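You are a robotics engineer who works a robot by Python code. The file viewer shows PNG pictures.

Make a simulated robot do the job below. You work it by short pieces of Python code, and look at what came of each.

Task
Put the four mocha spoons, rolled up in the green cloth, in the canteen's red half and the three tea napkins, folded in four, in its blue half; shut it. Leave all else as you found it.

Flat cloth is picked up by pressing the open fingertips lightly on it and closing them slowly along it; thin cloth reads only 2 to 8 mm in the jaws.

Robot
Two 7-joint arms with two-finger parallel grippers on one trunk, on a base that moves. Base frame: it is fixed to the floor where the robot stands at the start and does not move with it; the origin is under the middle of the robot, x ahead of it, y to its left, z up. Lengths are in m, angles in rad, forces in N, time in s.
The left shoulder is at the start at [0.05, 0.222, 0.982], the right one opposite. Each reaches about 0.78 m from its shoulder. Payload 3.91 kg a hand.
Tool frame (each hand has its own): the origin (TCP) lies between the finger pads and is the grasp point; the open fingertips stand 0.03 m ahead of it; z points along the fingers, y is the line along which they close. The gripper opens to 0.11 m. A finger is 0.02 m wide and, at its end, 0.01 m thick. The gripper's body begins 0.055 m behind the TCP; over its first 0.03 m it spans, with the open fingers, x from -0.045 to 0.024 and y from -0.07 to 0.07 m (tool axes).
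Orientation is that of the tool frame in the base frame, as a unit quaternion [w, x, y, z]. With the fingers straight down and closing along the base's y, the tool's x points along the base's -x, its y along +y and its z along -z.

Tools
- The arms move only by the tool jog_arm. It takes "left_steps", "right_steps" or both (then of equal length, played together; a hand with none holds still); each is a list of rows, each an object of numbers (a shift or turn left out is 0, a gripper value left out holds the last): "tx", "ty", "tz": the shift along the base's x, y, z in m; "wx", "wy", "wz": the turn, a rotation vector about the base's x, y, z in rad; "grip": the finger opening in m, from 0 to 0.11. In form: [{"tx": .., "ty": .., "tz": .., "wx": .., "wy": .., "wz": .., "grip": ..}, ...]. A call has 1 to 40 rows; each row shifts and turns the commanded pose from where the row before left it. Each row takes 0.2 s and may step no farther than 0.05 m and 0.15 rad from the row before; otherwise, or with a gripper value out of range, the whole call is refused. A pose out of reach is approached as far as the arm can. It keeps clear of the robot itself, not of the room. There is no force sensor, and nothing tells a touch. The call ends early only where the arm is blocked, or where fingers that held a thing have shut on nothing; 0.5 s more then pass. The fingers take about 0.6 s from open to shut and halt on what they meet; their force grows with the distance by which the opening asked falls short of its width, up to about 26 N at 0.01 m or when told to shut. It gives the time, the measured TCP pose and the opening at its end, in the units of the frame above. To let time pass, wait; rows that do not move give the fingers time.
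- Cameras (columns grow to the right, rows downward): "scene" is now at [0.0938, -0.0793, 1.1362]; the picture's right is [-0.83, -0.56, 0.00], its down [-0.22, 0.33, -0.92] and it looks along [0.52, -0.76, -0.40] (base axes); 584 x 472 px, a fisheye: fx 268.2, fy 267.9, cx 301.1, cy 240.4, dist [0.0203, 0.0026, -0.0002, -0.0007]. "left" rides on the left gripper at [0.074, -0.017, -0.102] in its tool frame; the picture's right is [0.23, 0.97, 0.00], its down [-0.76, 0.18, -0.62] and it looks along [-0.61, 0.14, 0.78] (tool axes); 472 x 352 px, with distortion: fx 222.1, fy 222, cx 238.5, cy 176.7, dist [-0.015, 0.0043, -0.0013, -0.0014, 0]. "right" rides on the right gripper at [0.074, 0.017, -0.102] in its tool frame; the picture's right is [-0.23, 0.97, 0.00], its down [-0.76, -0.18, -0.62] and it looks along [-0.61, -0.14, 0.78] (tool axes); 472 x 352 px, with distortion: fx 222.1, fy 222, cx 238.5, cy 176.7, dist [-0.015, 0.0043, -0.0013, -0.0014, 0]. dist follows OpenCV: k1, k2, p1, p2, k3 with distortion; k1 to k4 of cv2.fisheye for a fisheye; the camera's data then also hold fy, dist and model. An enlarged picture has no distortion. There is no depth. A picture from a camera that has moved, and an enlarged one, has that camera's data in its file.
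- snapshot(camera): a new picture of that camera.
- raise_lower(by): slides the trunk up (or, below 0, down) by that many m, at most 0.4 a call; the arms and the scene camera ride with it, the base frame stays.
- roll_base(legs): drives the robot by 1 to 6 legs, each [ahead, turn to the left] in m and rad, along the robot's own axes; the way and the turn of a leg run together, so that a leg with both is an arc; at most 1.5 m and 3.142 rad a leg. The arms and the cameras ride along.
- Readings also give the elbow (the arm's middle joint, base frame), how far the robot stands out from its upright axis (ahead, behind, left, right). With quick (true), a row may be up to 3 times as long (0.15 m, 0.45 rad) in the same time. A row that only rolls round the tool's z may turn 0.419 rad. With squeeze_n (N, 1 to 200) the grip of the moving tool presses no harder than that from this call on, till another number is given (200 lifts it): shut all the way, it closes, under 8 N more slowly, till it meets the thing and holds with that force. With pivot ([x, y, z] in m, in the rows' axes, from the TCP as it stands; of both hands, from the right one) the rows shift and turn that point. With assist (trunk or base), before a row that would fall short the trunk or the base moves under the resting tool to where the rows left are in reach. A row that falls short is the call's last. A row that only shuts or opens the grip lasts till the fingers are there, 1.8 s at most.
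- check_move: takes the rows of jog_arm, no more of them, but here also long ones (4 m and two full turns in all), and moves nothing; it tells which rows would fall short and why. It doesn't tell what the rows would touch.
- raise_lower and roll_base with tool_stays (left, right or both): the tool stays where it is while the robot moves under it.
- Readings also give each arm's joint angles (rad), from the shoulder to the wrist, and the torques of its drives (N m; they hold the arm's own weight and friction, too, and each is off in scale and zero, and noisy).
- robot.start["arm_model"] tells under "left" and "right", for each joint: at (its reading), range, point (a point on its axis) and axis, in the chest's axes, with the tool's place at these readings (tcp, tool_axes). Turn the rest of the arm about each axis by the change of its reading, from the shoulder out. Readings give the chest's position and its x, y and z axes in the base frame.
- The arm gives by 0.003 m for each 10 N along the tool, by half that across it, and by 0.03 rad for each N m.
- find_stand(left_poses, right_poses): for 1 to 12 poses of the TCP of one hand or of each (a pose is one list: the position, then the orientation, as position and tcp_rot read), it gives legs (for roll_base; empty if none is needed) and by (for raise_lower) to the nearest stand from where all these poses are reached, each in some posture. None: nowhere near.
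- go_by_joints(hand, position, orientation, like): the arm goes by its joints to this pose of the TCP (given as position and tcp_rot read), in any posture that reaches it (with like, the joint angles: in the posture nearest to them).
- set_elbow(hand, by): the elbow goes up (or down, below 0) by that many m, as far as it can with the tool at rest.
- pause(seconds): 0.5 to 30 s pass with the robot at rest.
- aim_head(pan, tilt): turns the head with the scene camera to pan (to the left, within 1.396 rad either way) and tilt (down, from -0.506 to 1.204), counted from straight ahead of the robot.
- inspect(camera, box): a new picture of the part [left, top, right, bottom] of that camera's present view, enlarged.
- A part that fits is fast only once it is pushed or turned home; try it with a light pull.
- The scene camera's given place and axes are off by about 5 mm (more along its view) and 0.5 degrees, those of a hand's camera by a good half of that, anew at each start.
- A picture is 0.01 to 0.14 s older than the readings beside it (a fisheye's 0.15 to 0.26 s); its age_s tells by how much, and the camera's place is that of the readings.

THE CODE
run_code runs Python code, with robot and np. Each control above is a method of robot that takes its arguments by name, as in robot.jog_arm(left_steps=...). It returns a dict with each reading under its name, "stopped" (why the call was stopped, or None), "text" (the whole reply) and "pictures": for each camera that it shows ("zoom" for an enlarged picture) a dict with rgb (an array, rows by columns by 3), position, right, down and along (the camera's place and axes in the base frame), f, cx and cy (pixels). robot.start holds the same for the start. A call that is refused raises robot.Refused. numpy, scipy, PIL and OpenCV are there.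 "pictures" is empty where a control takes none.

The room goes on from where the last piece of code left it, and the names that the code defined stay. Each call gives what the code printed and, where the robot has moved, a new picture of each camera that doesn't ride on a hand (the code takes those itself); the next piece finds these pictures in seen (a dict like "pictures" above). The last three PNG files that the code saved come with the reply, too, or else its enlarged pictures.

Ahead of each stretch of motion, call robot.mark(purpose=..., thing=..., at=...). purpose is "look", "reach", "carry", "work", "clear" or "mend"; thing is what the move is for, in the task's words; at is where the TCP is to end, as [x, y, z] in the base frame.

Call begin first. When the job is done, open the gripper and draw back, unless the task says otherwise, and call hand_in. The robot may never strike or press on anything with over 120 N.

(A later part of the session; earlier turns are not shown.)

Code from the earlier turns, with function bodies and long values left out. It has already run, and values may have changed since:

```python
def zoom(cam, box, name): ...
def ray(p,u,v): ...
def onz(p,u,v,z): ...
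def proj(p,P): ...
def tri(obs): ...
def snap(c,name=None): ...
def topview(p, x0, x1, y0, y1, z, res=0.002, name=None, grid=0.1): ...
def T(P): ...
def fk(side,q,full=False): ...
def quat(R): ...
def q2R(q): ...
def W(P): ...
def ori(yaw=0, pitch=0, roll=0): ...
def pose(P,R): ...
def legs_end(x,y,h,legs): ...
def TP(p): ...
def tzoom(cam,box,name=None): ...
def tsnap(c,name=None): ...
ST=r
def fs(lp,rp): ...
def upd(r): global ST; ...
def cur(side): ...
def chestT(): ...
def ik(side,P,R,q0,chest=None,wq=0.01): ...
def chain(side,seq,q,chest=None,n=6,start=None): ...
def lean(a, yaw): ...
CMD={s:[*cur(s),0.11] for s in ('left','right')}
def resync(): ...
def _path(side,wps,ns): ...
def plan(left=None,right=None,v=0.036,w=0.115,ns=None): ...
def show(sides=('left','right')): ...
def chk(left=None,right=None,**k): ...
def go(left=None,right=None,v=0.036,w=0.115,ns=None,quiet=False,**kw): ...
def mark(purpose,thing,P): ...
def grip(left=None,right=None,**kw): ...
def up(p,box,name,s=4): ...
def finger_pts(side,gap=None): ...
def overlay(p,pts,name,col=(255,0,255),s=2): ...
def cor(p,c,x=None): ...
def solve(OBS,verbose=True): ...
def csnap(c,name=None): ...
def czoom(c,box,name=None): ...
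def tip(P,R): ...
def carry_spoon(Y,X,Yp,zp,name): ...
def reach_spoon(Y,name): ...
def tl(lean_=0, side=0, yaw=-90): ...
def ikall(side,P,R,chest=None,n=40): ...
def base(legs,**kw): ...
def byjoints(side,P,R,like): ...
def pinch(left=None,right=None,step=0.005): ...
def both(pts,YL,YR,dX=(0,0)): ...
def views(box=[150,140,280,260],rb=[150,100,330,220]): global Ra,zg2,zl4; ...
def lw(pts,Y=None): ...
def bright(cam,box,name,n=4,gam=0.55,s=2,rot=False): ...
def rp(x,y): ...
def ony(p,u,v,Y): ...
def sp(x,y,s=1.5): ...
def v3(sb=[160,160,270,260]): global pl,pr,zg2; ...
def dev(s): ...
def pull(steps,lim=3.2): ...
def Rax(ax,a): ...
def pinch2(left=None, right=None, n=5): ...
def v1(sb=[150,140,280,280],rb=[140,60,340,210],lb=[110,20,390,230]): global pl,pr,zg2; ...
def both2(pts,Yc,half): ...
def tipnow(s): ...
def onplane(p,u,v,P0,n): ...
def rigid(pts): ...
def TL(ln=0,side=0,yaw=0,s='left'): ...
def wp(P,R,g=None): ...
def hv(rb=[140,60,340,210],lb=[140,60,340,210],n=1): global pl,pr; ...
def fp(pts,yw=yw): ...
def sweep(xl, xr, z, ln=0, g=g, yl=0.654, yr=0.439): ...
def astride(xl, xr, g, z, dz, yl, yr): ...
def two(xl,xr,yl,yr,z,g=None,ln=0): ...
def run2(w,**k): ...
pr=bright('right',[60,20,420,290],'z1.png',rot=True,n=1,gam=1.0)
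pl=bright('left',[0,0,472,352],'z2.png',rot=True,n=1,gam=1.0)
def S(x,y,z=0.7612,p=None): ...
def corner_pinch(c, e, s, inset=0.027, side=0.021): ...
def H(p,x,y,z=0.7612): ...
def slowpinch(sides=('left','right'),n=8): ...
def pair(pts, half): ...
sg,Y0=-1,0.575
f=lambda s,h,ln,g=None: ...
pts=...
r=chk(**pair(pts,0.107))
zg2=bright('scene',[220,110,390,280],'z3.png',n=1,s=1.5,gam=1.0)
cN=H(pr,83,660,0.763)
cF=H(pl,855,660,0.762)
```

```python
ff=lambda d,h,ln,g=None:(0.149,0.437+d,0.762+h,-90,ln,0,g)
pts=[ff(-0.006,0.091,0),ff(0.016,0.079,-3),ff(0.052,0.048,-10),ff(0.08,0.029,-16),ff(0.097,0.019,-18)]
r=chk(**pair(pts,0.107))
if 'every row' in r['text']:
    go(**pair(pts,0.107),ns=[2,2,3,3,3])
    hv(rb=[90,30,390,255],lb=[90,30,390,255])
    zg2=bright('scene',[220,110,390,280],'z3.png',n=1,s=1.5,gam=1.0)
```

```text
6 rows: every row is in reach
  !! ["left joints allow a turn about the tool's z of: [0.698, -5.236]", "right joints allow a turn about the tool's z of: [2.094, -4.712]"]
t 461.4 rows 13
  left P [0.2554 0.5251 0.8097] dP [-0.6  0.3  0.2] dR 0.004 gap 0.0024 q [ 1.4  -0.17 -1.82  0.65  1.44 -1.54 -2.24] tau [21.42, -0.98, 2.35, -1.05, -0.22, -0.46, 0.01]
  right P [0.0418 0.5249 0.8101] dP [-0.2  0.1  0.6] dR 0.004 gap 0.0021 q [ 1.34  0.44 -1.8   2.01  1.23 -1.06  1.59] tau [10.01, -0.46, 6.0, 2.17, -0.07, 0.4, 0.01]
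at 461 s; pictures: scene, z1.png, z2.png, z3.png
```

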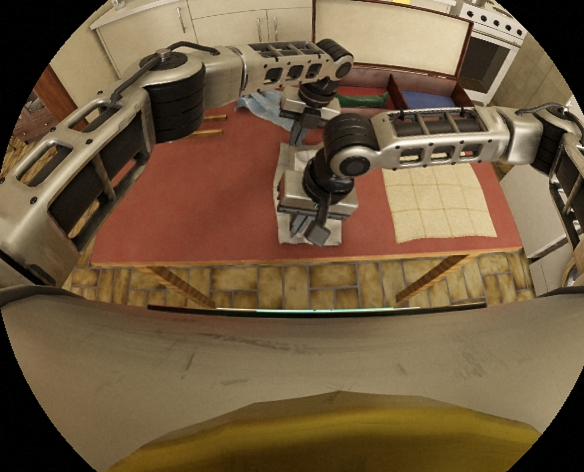

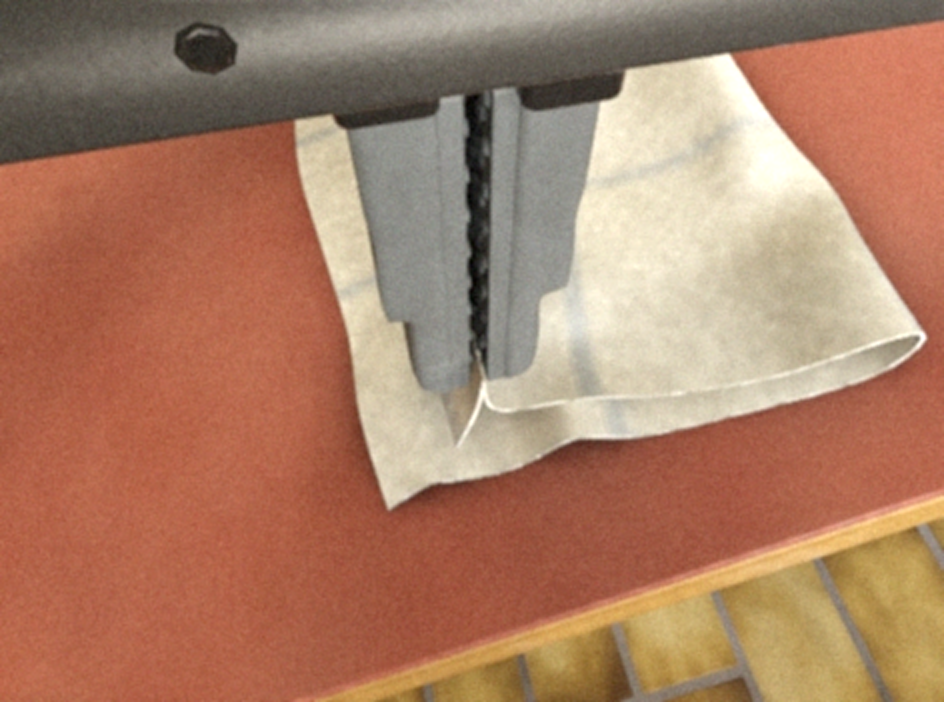

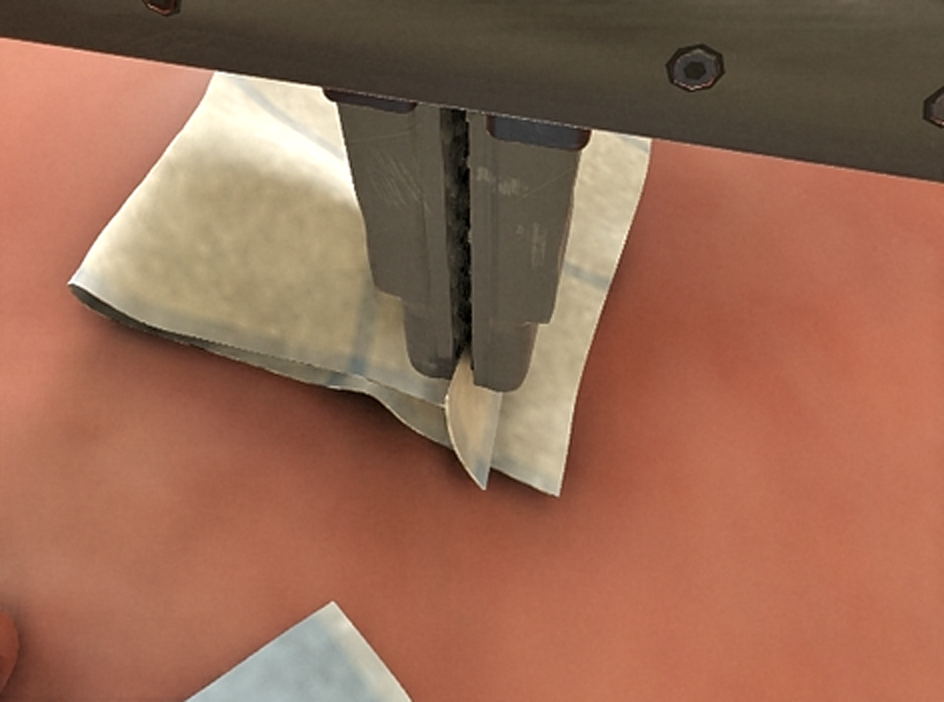

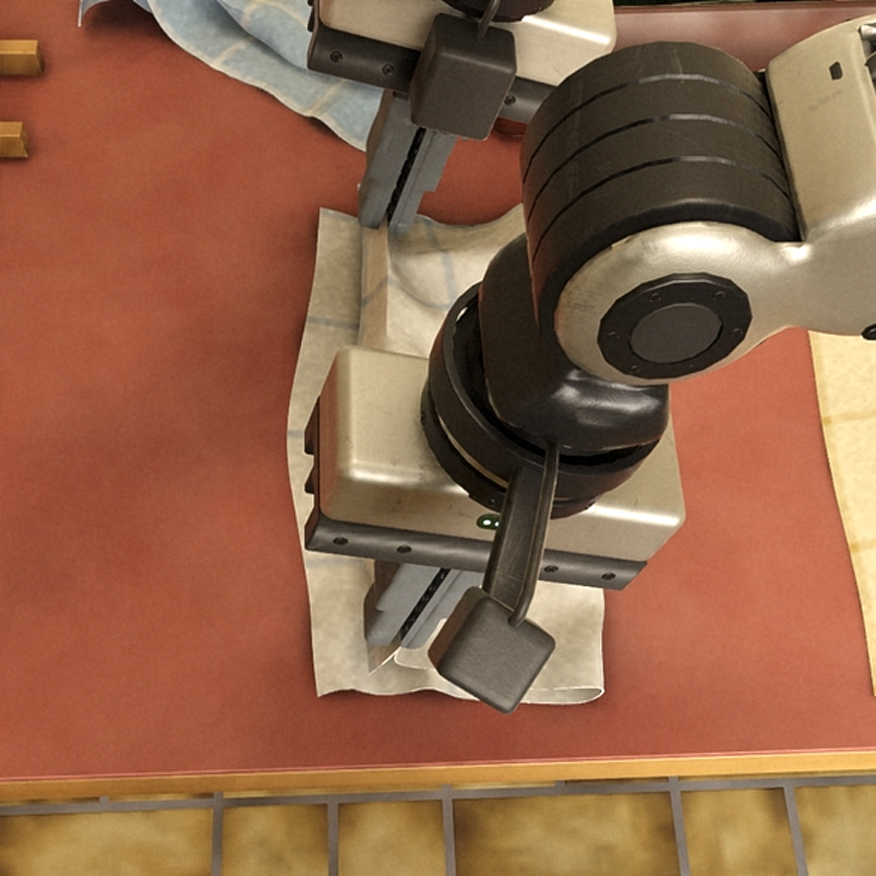

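```python
ff=lambda d,h,ln,g=None:(0.147,0.437+d,0.762+h,-90,ln,0,g)
go(**pair([ff(0.097,0.007,-14),ff(0.096,-0.001,0)],0.107),ns=[2,3],quiet=True)
go(**pair([ff(0.102,-0.0012,0,0.014),ff(0.110,-0.0012,0,0.03)],0.107),ns=[3,4])
hv(rb=[90,30,390,255],lb=[90,30,390,255])
```

```text
!! ["left joints allow a turn about the tool's z of: [0.698, -5.236]", "right joints allow a turn about the tool's z of: [1.745, -4.712]"]
  !! ["left joints allow a turn about the tool's z of: [0.698, -5.236]", "right joints allow a turn about the tool's z of: [1.745, -4.712]"]
t 464.4 rows 7
  left P [0.2525 0.5464 0.7919] dP [-1.5 -0.6  1.1] dR 0.005 gap 0.0297 q [ 1.35  0.14 -1.7   1.01  1.47 -1.32 -2.21] tau [20.13, -0.22, 2.57, -0.23, -0.06, -0.32, 0.08]
  right P [0.0393 0.5463 0.7921] dP [-0.7 -0.7  1.3] dR 0.004 gap 0.0304 q [ 1.37  0.15 -1.85  1.81  1.3  -1.33  1.68] tau [9.19, -1.68, 5.48, 1.3, -0.11, 0.21, 0.04]
at 464 s; pictures: scene, z1.png, z2.png
```

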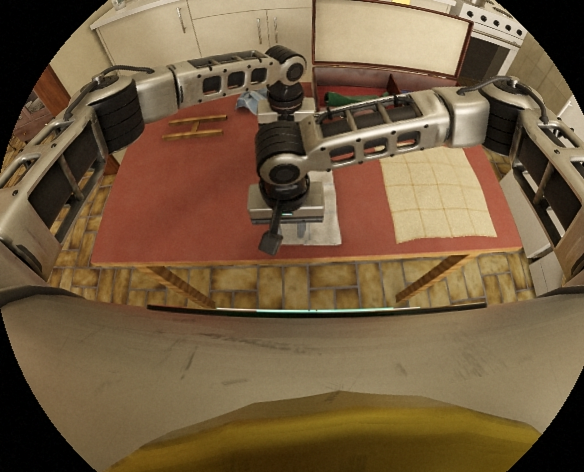

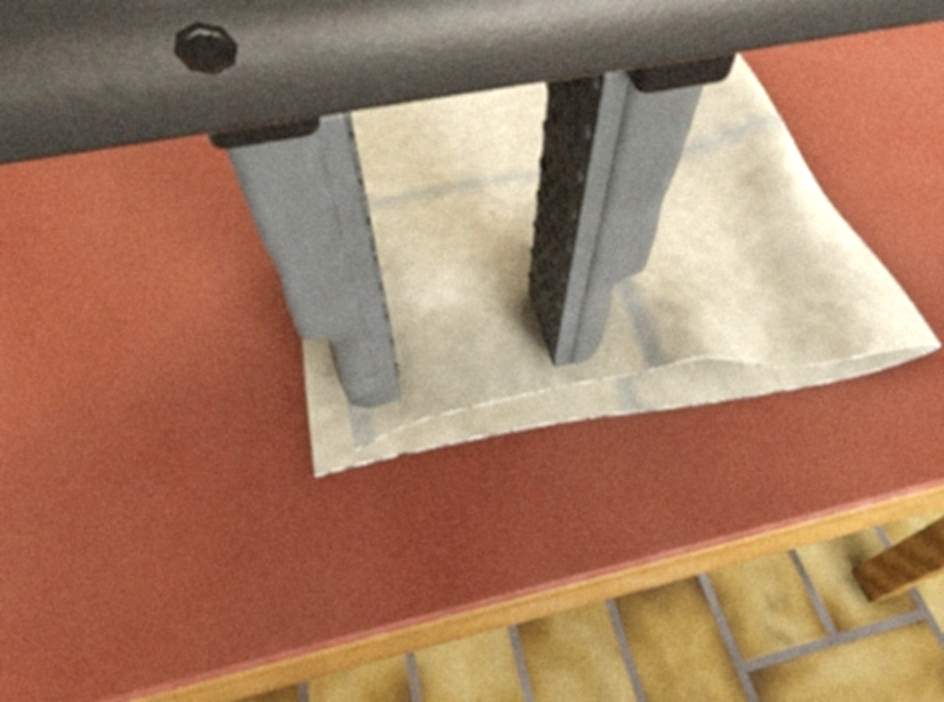

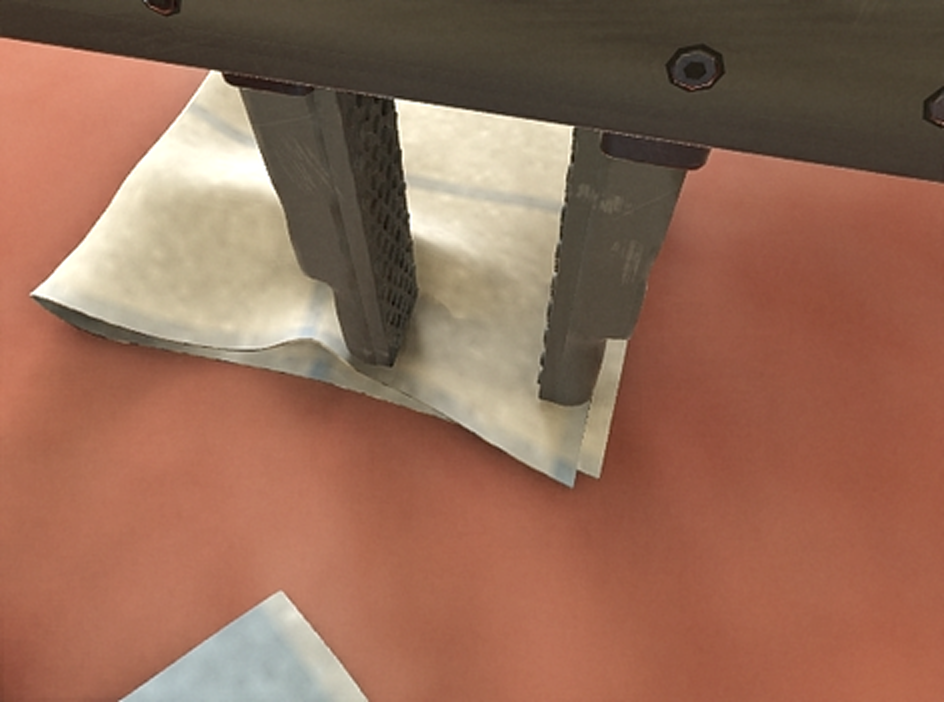

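```python
for spl in (6,9,12):
    pts=[(0.147,0.546,0.785,-90,0,0,0.03,0.107),(0.147,0.52,0.80,-45,0,spl/2,0.04,0.085),(0.147,0.505,0.78,0,0,spl,0.05,0.044),(0.147,0.505,0.762,0,0,spl,0.05,0.044),(0.147,0.505,0.92,0,10,spl,0.0,0.044)]
    print(spl); r=chk(**pair(pts,0.044))
```

```text
6
23 rows: every row is in reach
9
23 rows: every row is in reach
12
23 rows: every row is in reach
at 464 s; pictures: scene
```

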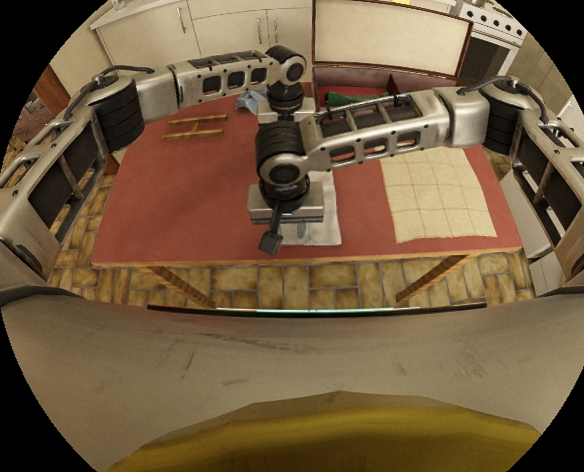

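```python
mark('reach','the white tea napkin',[0.147,0.505,0.793])
pts=[(0.147,0.546,0.785,-90,0,0,0.03,0.107),(0.147,0.52,0.80,-45,0,5,0.04,0.085),(0.147,0.505,0.788,0,0,10,0.046,0.046)]
go(**pair(pts,0.046),ns=[2,7,8])
hv(rb=[60,20,420,290],lb=[60,20,420,290])
zg2=bright('scene',[220,110,390,280],'z3.png',n=1,s=1.5,gam=1.2)
```

```text
!! ["left joints allow a turn about the tool's z of: [2.618, -3.316]", "right joints allow a turn about the tool's z of: [3.316, -2.618]"]
t 468.3 rows 18
  left P [0.1456 0.5568 0.817 ] dP [-1.4  0.6 -0.5] dR 0.007 gap 0.0451 q [ 1.35  0.48 -1.68  1.7   1.4  -1.23 -0.29] tau [17.54, 0.36, 3.88, 0.34, 0.16, 0.08, 0.01]
  right P [0.1464 0.4544 0.8172] dP [-0.6  0.6 -0.3] dR 0.004 gap 0.0465 q [ 1.5   0.48 -1.87  1.7   1.53 -1.09 -0.4 ] tau [11.86, 0.24, 6.36, 1.02, -0.07, 0.29, 0.04]
at 468 s; pictures: scene, z1.png, z2.png, z3.png
```

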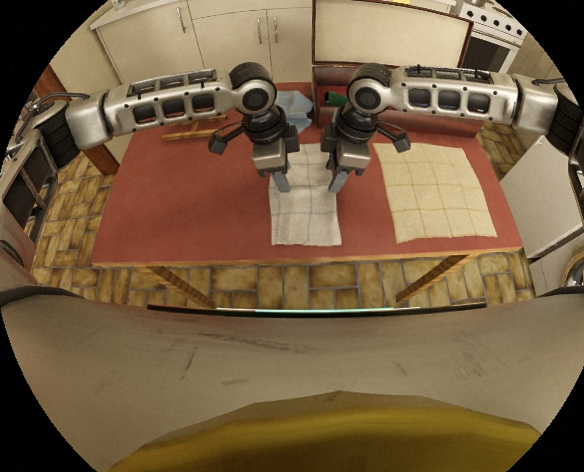

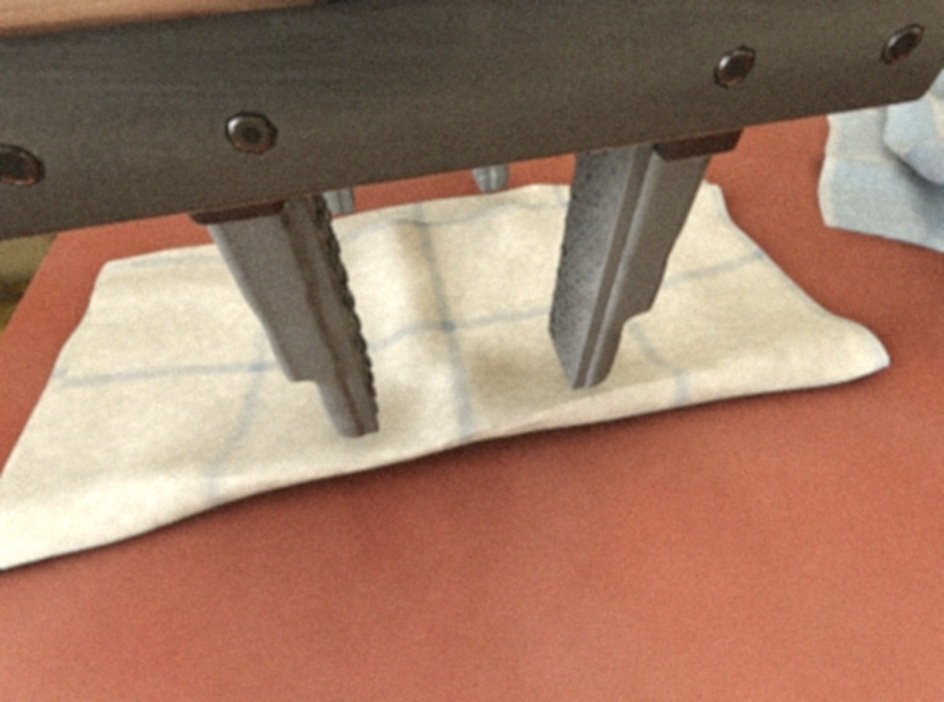

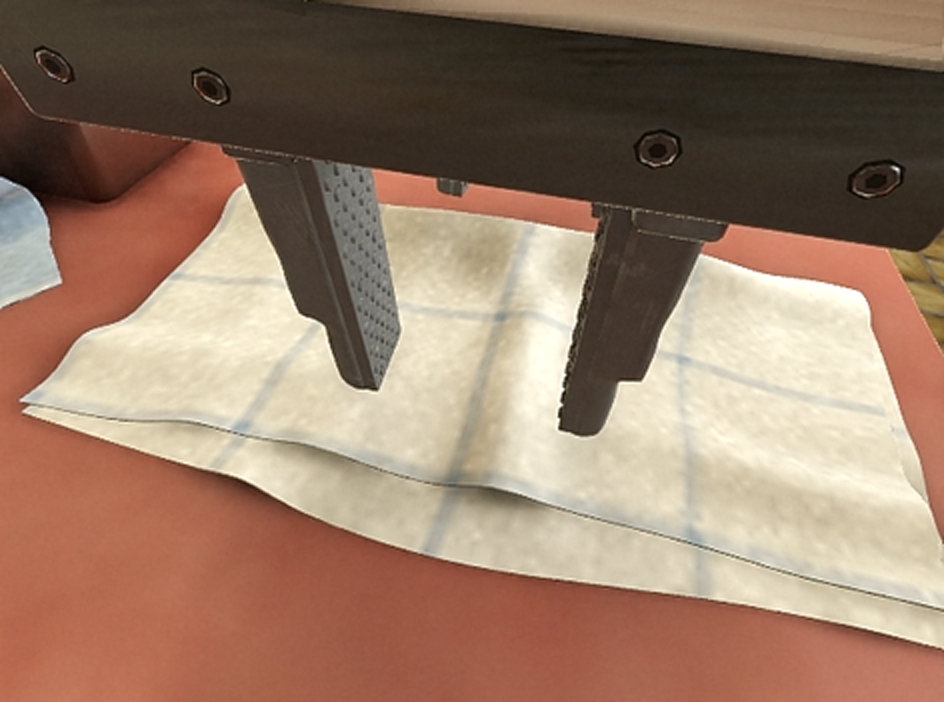

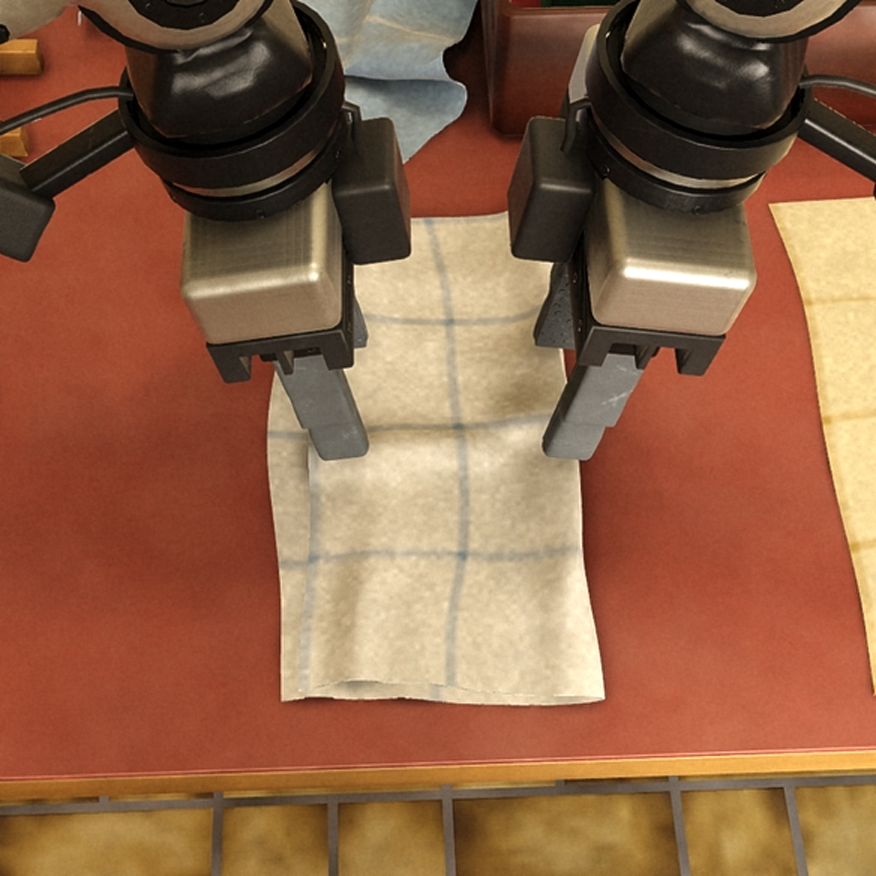

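```python
print('L upper',H(pl,455,482,0.766),'L lower',H(pl,428,552,0.7615),'R',H(pr,466,442,0.765),tri([(pr,*rp(447,326)),(pl,*rp(505,317)),(zg2,*sp(459,427))]))
print('corners',H(pl,21,402,0.763),H(pl,24,412),S(282,701),S(302,690),S(604,697,0.764),H(pr,889,360,0.765))
```

```text
L upper [0.1465 0.5687 0.766 ] L lower [0.1489 0.5861 0.7615] R [0.1429 0.4569 0.765 ] (array([0.1458, 0.5029, 0.7655]), [0.0004, 0.0006, 0.0004])
corners [0.2758 0.5732 0.763 ] [0.2741 0.575  0.7612] [0.0168 0.5792 0.7612] [0.0213 0.5712 0.7612] [0.0132 0.4504 0.764 ] [0.2759 0.4535 0.765 ]
at 468 s; pictures: none, as the robot has not moved
```

```python
def pinch(sides=('left','right'),n=8,to=0.0):
    a={}
    for s in sides:
        P=CMD[s][0]; a[s]=[(P+[0,0,2e-4],None,0.012),(P+[0,0,4e-4],None,to)]
    t0=ST['t']; go(**a,ns=[n,2],quiet=True); t1=ST['t']; r=grip(**{s:to for s in sides}); print('pinch times',t0,t1,ST['t']); return r
cX,cY,hf,spl=0.146,0.513,0.039,12
go(**pair([(cX,cY,0.77,0,0,spl,0.05),(cX,cY,0.7612,0,0,spl,0.05)],hf),ns=[3,2])
mark('work','the white tea napkin',[cX,cY,0.95])
pinch()
hv(rb=[130,50,350,215],lb=[130,50,350,215])
zg2=bright('scene',[240,130,370,260],'z3.png',n=1,s=1.5,gam=1.2)
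```

```text
!! ["left joints allow a turn about the tool's z of: [2.618, -4.014]", "right joints allow a turn about the tool's z of: [3.316, -2.618]"]
t 469.7 rows 5
  left P [0.1451 0.5581 0.7928] dP [-0.9 -0.2  2.3] dR 0.003 gap 0.0483 q [ 1.29  0.49 -1.69  1.68  1.36 -1.16 -0.31] tau [15.67, -0.25, 2.8, 0.48, -0.03, -0.03, 0.0]
  right P [0.1461 0.4684 0.793 ] dP [0.1 0.6 2.5] dR 0.007 gap 0.0493 q [ 1.44  0.44 -1.87  1.65  1.5  -1.03 -0.4 ] tau [10.42, -0.26, 4.77, 0.95, 0.11, 0.02, -0.02]
  !! ["left joints allow a turn about the tool's z of: [2.618, -4.014]", "right joints allow a turn about the tool's z of: [3.316, -2.618]"]
  left P [0.1452 0.5578 0.7928] dP [-0.8 -0.4  1.9] dR 0.009 gap 0.0101 q [ 1.29  0.49 -1.68  1.69  1.35 -1.15 -0.32] tau [14.85, 0.92, 2.83, 0.08, -0.14, -0.23, 0.11]
  right P [0.1455 0.469  0.7932] dP [-0.5  1.2  2.3] dR 0.009 gap 0.0035 q [ 1.44  0.45 -1.87  1.66  1.49 -1.03 -0.39] tau [10.36, 0.05, 4.71, 0.75, -0.03, 0.03, -0.01]
pinch times 469.7 483.4 483.7
at 484 s; pictures: scene, z1.png, z2.png, z3.png
```

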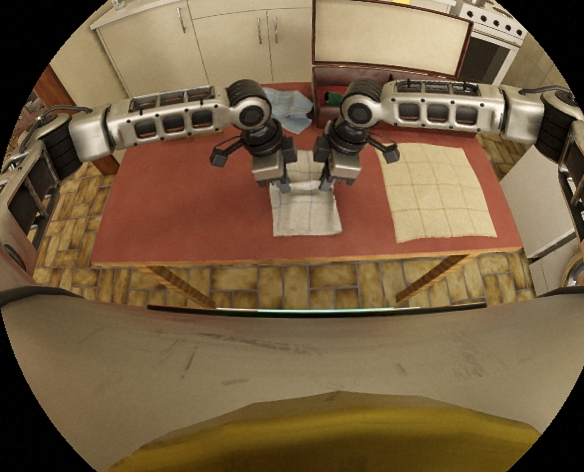

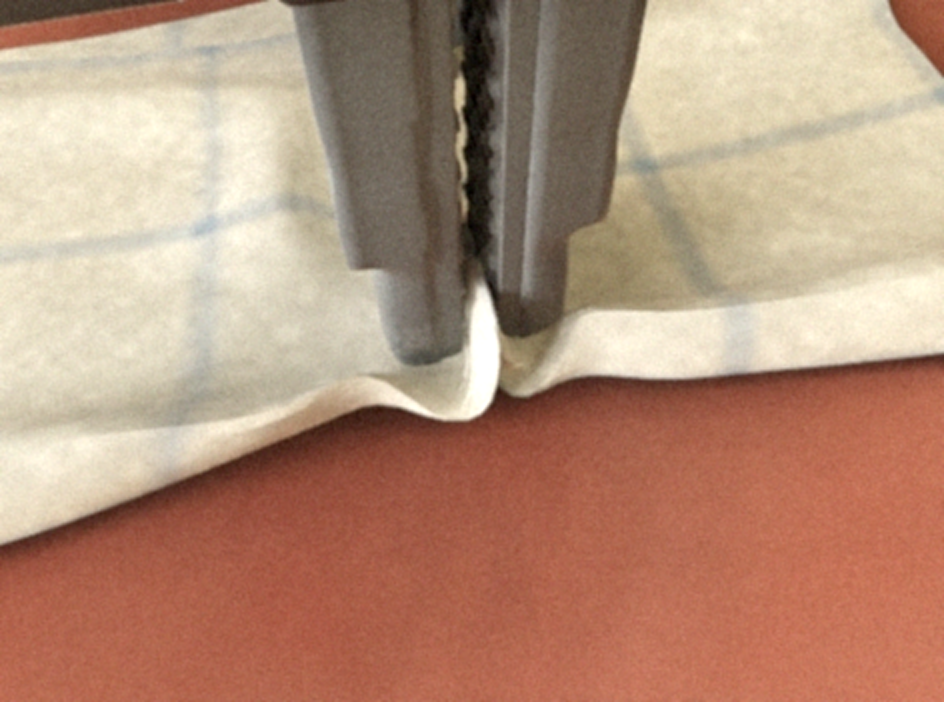

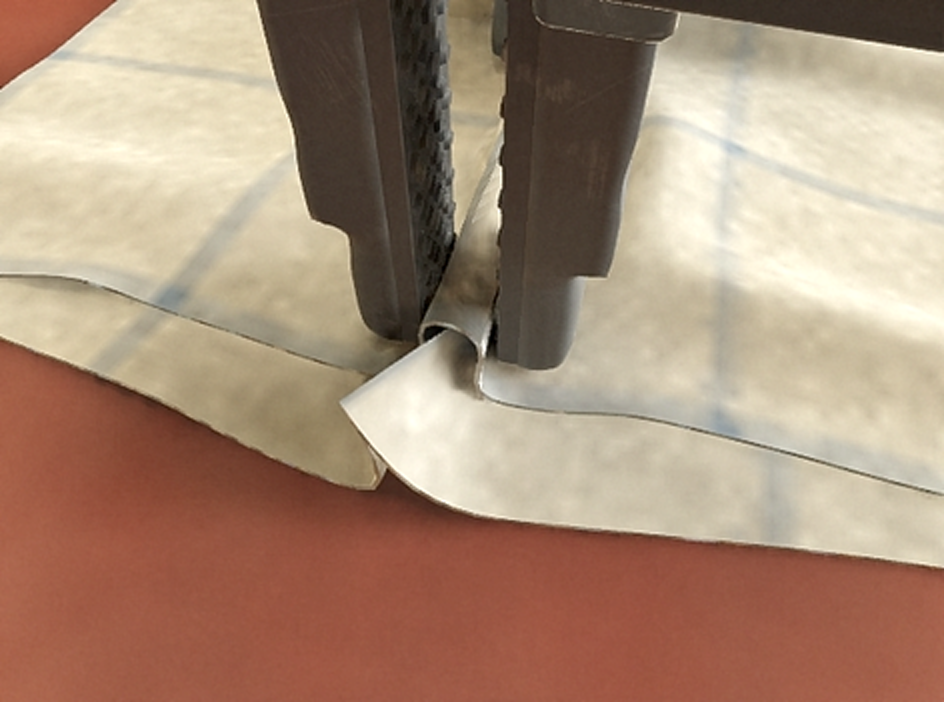

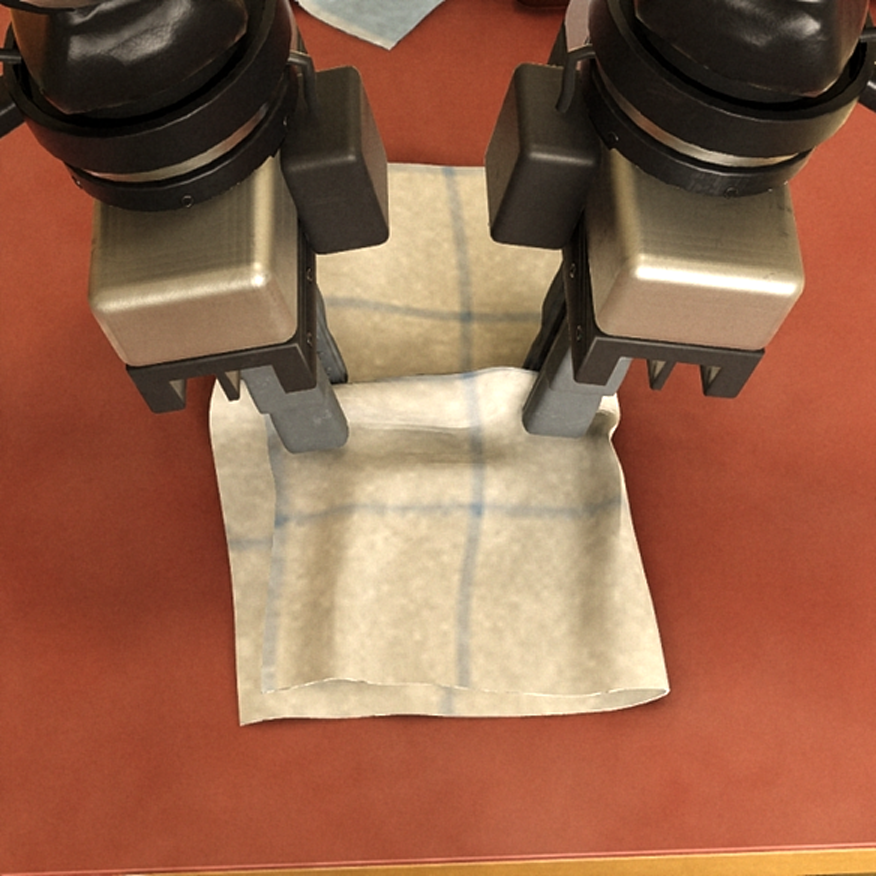

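```python
mark('mend','the white tea napkin',[cX,cY+hf,0.795])
yL=cY+hf
go(left=[wp([cX+0.0005,yL,0.7635],TL(3,-spl,0,'left'),0.018),wp([cX+0.003,yL,0.7685],TL(22,-spl,0,'left'),0.018),wp([cX+0.003,yL,0.7665],TL(22,-spl,0,'left'),0.0)],ns=[2,3,3])
hv(rb=[130,50,350,215],lb=[160,60,320,180])
```

```text
!! ["left joints allow a turn about the tool's z of: [3.665, -4.014]"]
t 486.5 rows 9
  left P [0.1364 0.5579 0.7956] dP [-1.6 -0.3  1.9] dR 0.006 gap 0.0101 q [ 1.28  0.54 -1.79  1.96  0.78 -1.13  0.06] tau [13.44, 0.19, 2.76, 0.53, -0.24, -0.04, 0.08]
at 487 s; pictures: scene, z1.png, z2.png
```

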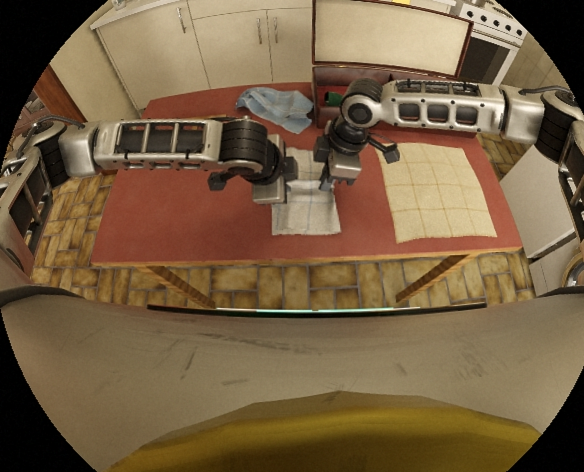

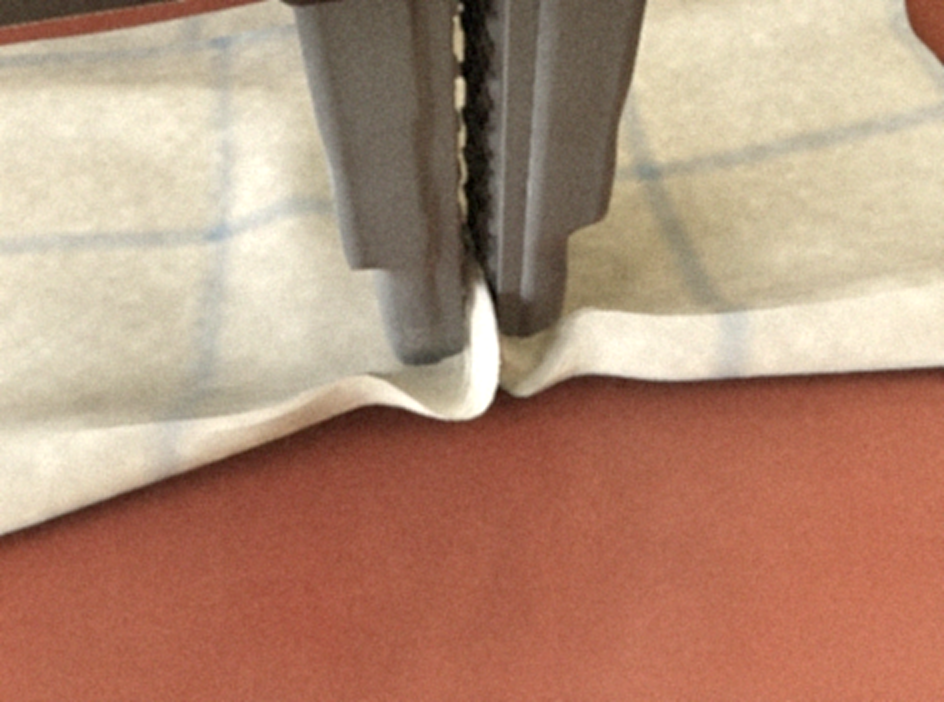

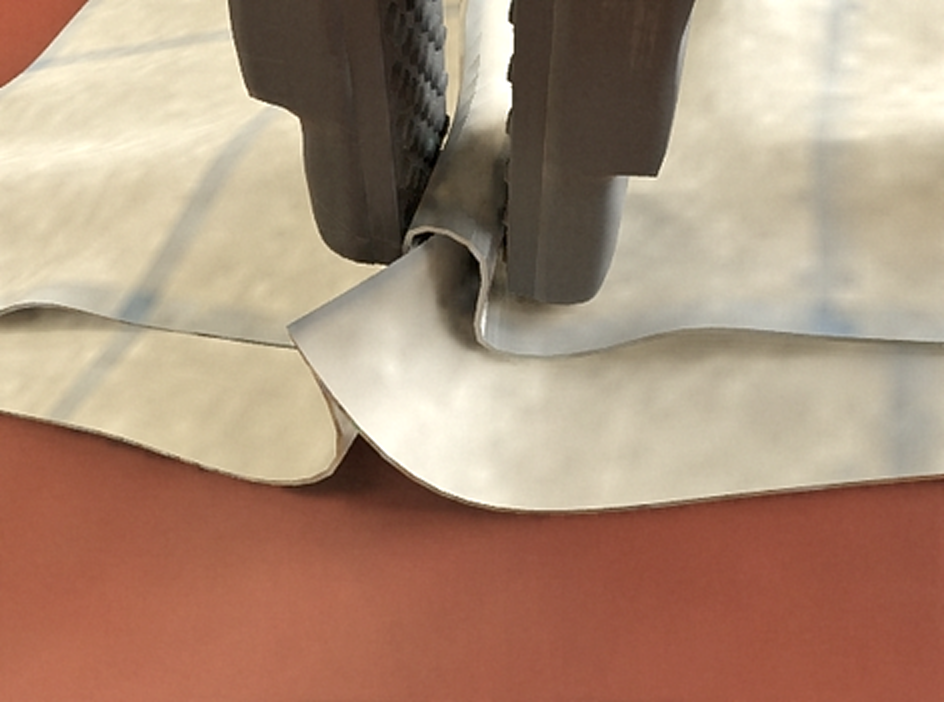

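```python
mark('work','the white tea napkin',[cX,cY,0.95])
go(left=[wp([cX+0.003,yL,0.815],TL(24,-spl,0,'left'))],right=[wp([cX+0.003,cY-hf,0.812],TL(12,spl,0,'right'))],ns=[6])
hv(rb=[90,30,390,255],lb=[90,30,390,255])
zg2=bright('scene',[240,130,370,260],'z3.png',n=1,s=1.5,gam=1.2)
```

```text
!! ["left joints allow a turn about the tool's z of: [3.84, -4.014]", "right joints allow a turn about the tool's z of: [3.316, -2.967]"]
t 488.2 rows 6
  left P [0.1361 0.5583 0.8408] dP [-1.   0.1 -1. ] dR 0.005 gap 0.0101 q [ 1.36  0.56 -1.74  2.05  0.84 -1.22  0.06] tau [16.38, 0.23, 3.93, 1.12, -0.39, 0.12, 0.0]
  right P [0.1424 0.4682 0.8406] dP [-0.5  0.4 -0.1] dR 0.003 gap 0.0024 q [ 1.55  0.51 -1.89  1.89  1.26 -1.03 -0.15] tau [11.15, -0.07, 6.29, 0.5, -0.13, 0.3, -0.07]
at 488 s; pictures: scene, z1.png, z2.png, z3.png
```

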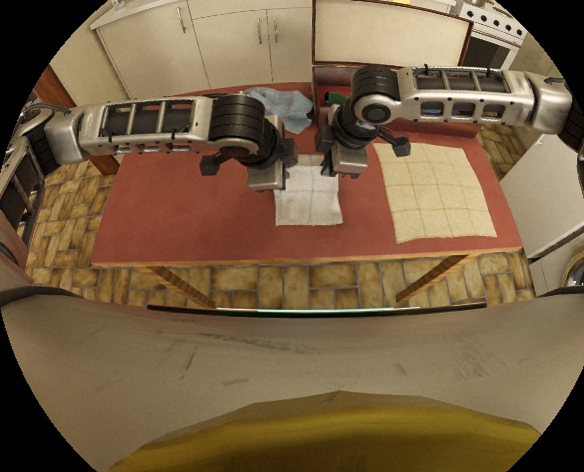

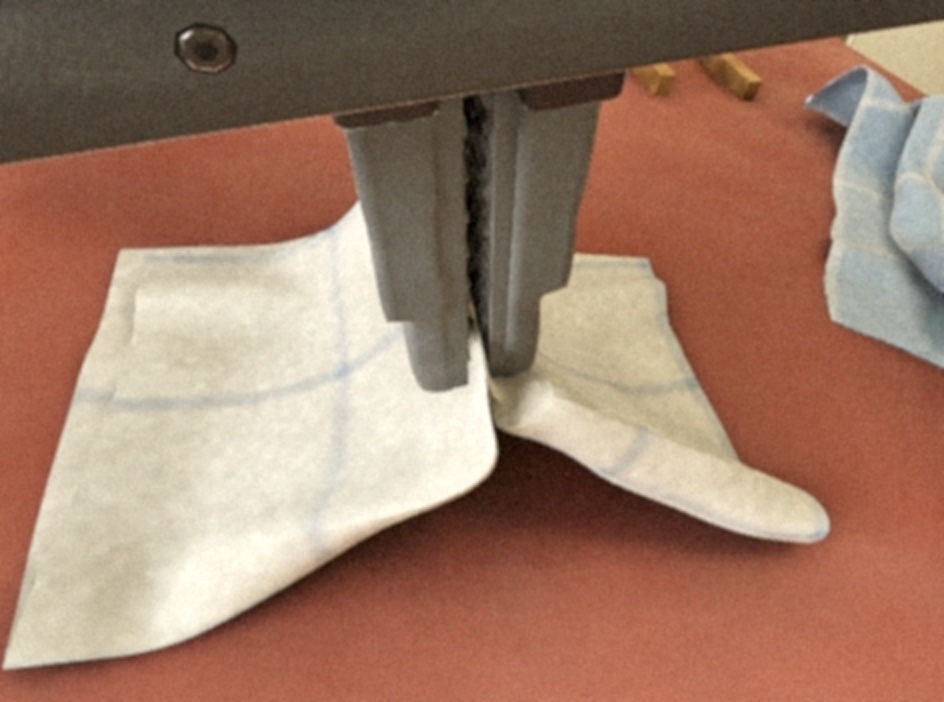

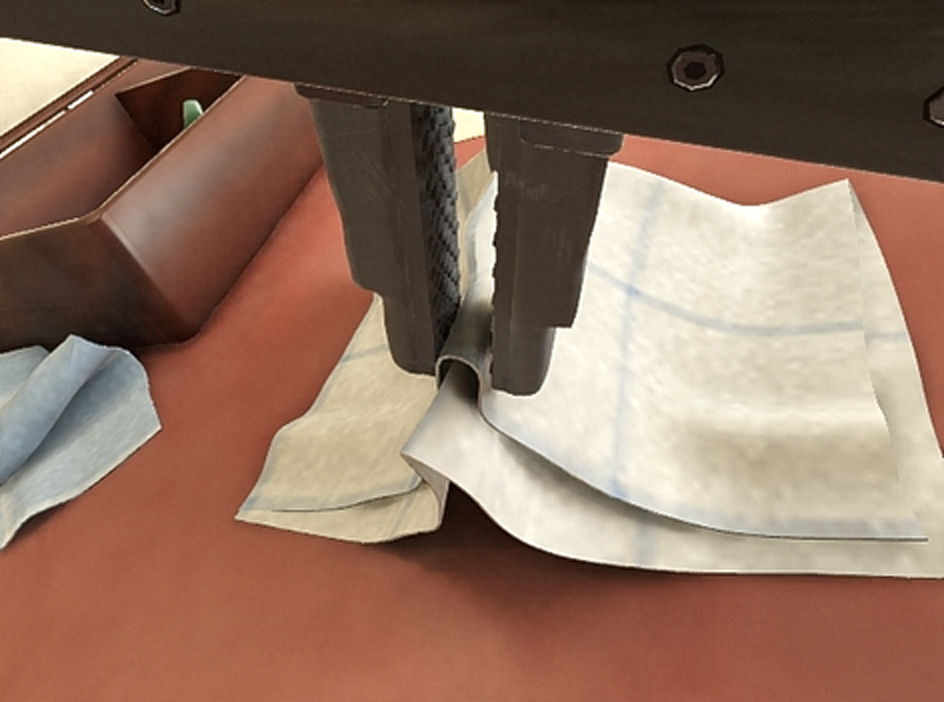

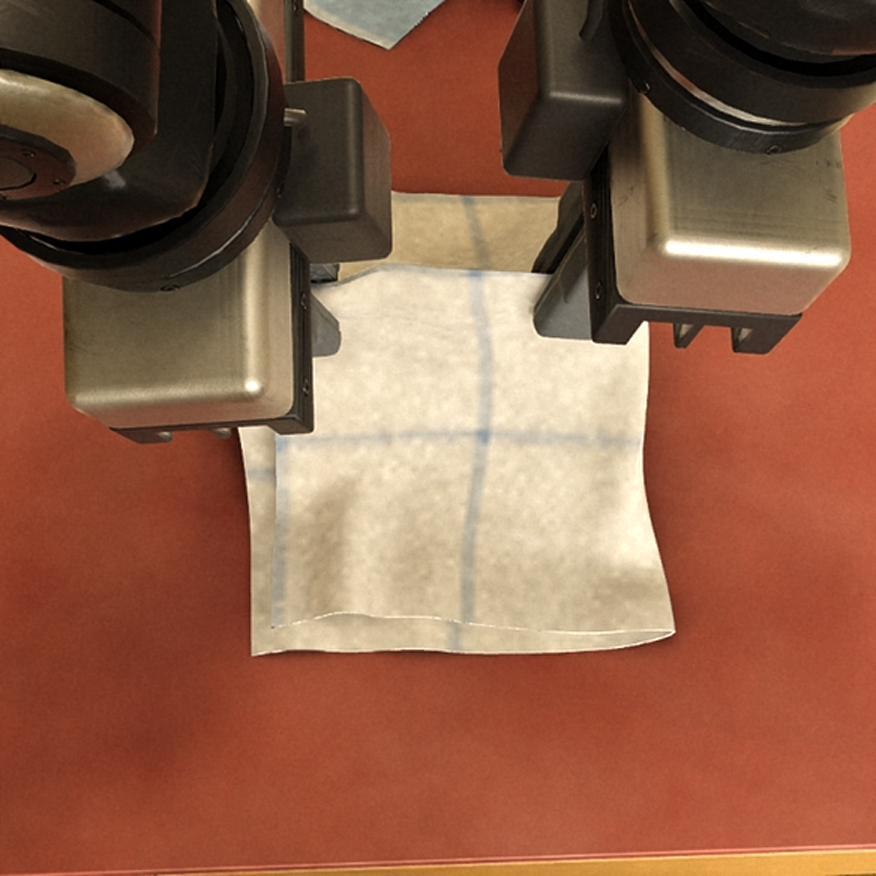

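```python
go(left=[wp([cX+0.005,yL,0.90],TL(18,-spl,0,'left'))],right=[wp([cX+0.005,cY-hf,0.898],TL(15,spl,0,'right'))],ns=[8])
hv(rb=[60,20,420,290],lb=[60,20,420,290])
zg2=bright('scene',[235,110,375,250],'z3.png',n=1,s=1.5,gam=1.2)
```

```text
!! ["left joints allow a turn about the tool's z of: [2.967, -3.491]", "right joints allow a turn about the tool's z of: [3.142, -2.793]"]
t 490.2 rows 8
  left P [0.1402 0.5585 0.9274] dP [-1.7  0.2 -0.5] dR 0.003 gap 0.0101 q [ 1.52  0.58 -1.58  2.05  1.21 -1.33 -0.06] tau [16.93, 0.23, 3.86, -0.13, -0.37, 0.14, 0.03]
  right P [0.1434 0.4675 0.9261] dP [-0.  -0.2 -0.2] dR 0.004 gap 0.0024 q [ 1.71  0.56 -1.79  1.98  1.4  -1.14 -0.16] tau [11.44, -0.46, 6.39, -0.24, -0.27, 0.24, -0.01]
at 491 s; pictures: scene, z1.png, z2.png, z3.png
```

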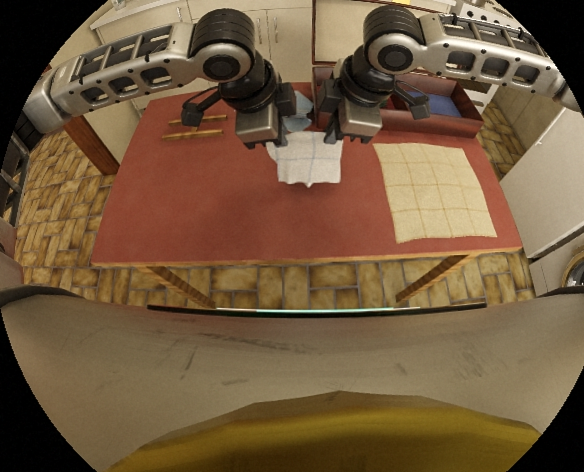

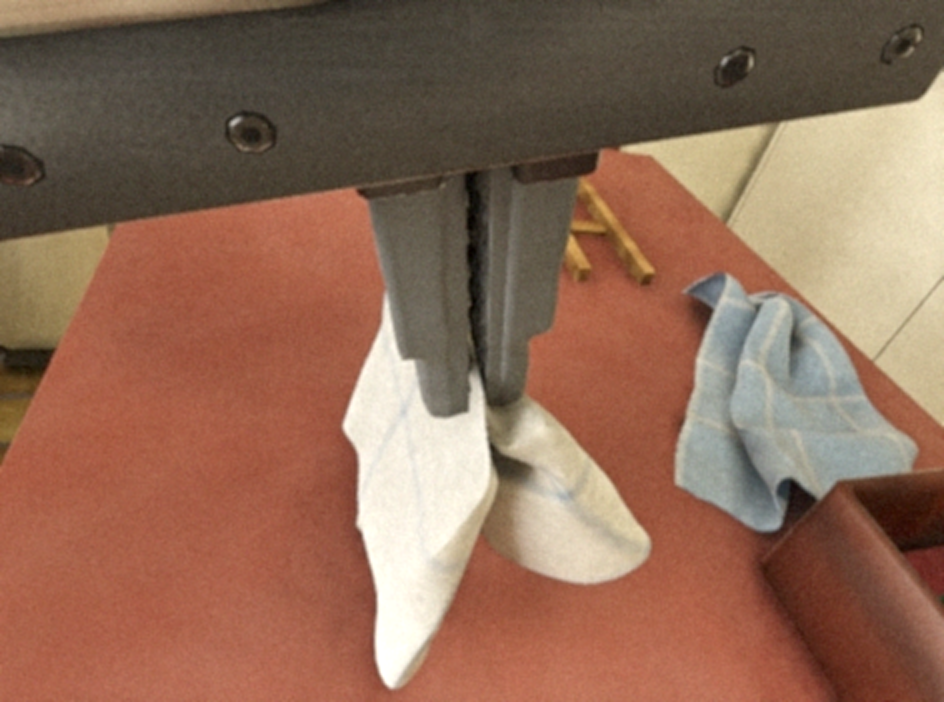

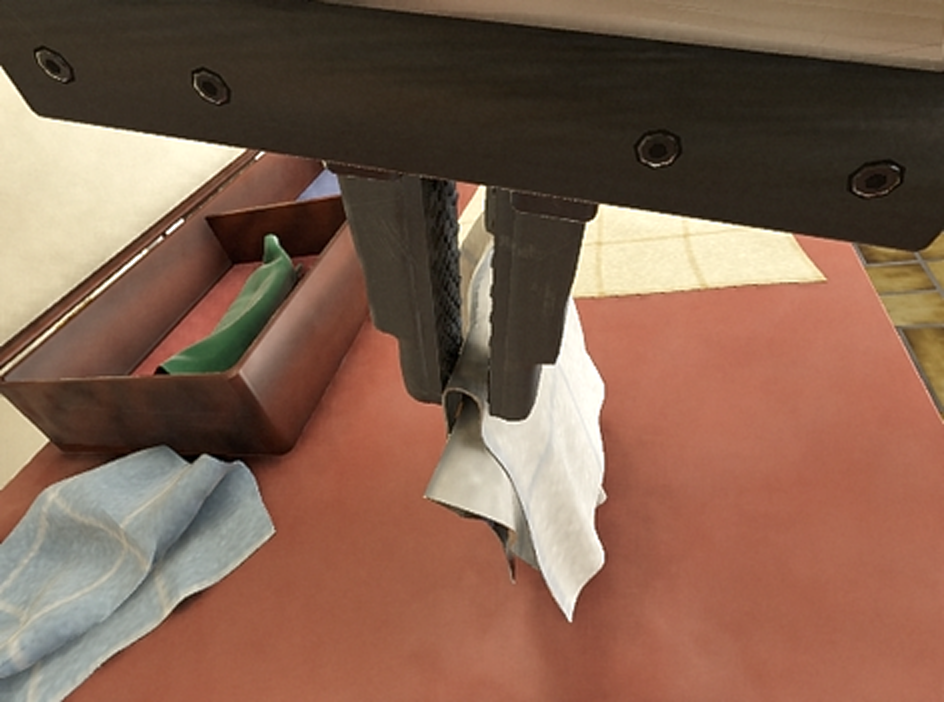

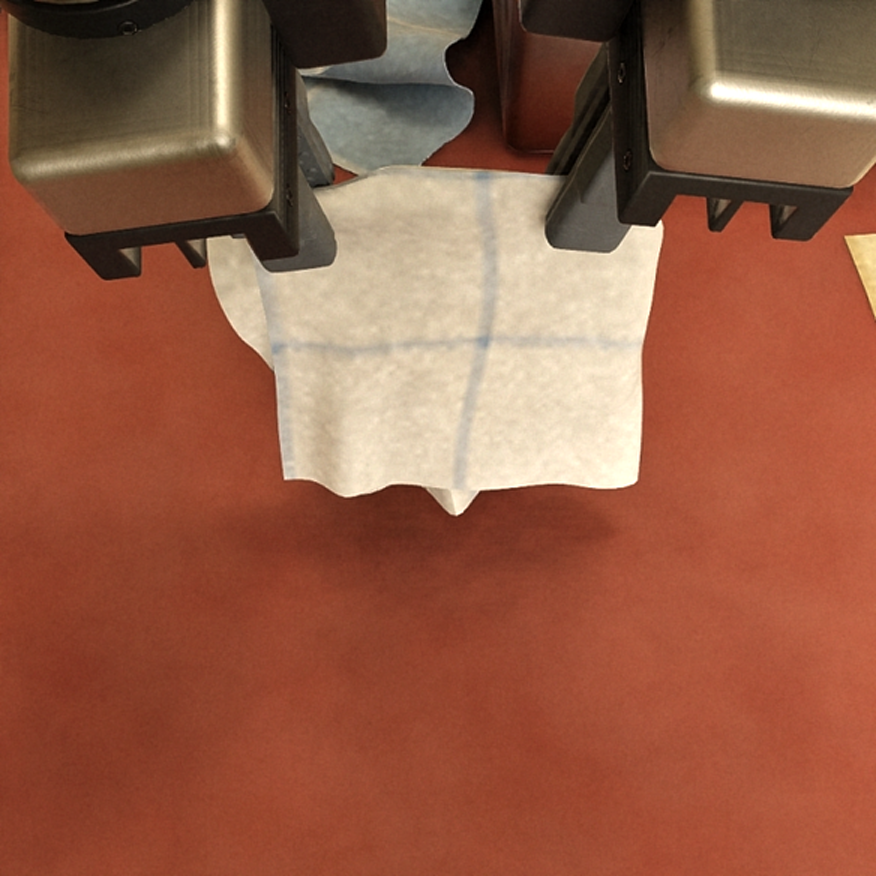

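```python
mark('mend','the white tea napkin',[0.16,0.56,1.03])
go(left=[wp([cX+0.005,yL,0.905],TL(15,-spl,0,'left')),wp([0.155,0.555,0.95],TL(8,-spl,0,'left')),wp([0.16,0.56,1.02],TL(5,-spl,0,'left'))],
   right=[wp([cX+0.005,cY-hf-0.002,0.90],TL(15,spl,0,'right'),0.03),wp([0.14,0.41,0.925],TL(10,spl,0,'right'),0.043),wp([0.13,0.36,0.92],TL(5,15,0,'right'),0.043)],ns=[3,4,4])
hv(rb=[0,0,472,352],lb=[60,20,420,290])
zg2=bright('scene',[190,50,400,260],'z3.png',n=1,s=1.5,gam=1.2)
```

```text
!! ["left joints allow a turn about the tool's z of: [2.618, -3.316]", "right joints allow a turn about the tool's z of: [3.84, -2.443]"]
t 494.0 rows 11
  left P [0.1558 0.5665 1.0484] dP [-1.6  0.3 -0.8] dR 0.004 gap 0.0101 q [ 1.71  0.53 -1.38  1.77  1.71 -1.58 -0.27] tau [18.7, -0.55, 4.28, -1.04, -0.02, 0.19, 0.04]
  right P [0.1276 0.3524 0.9484] dP [ 0.1  0.2 -0.5] dR 0.003 gap 0.0434 q [ 1.74  0.94 -1.74  2.01  1.71 -1.23 -0.58] tau [9.88, -1.15, 6.36, -0.01, 0.04, 0.21, 0.03]
at 495 s; pictures: scene, z1.png, z2.png, z3.png
```

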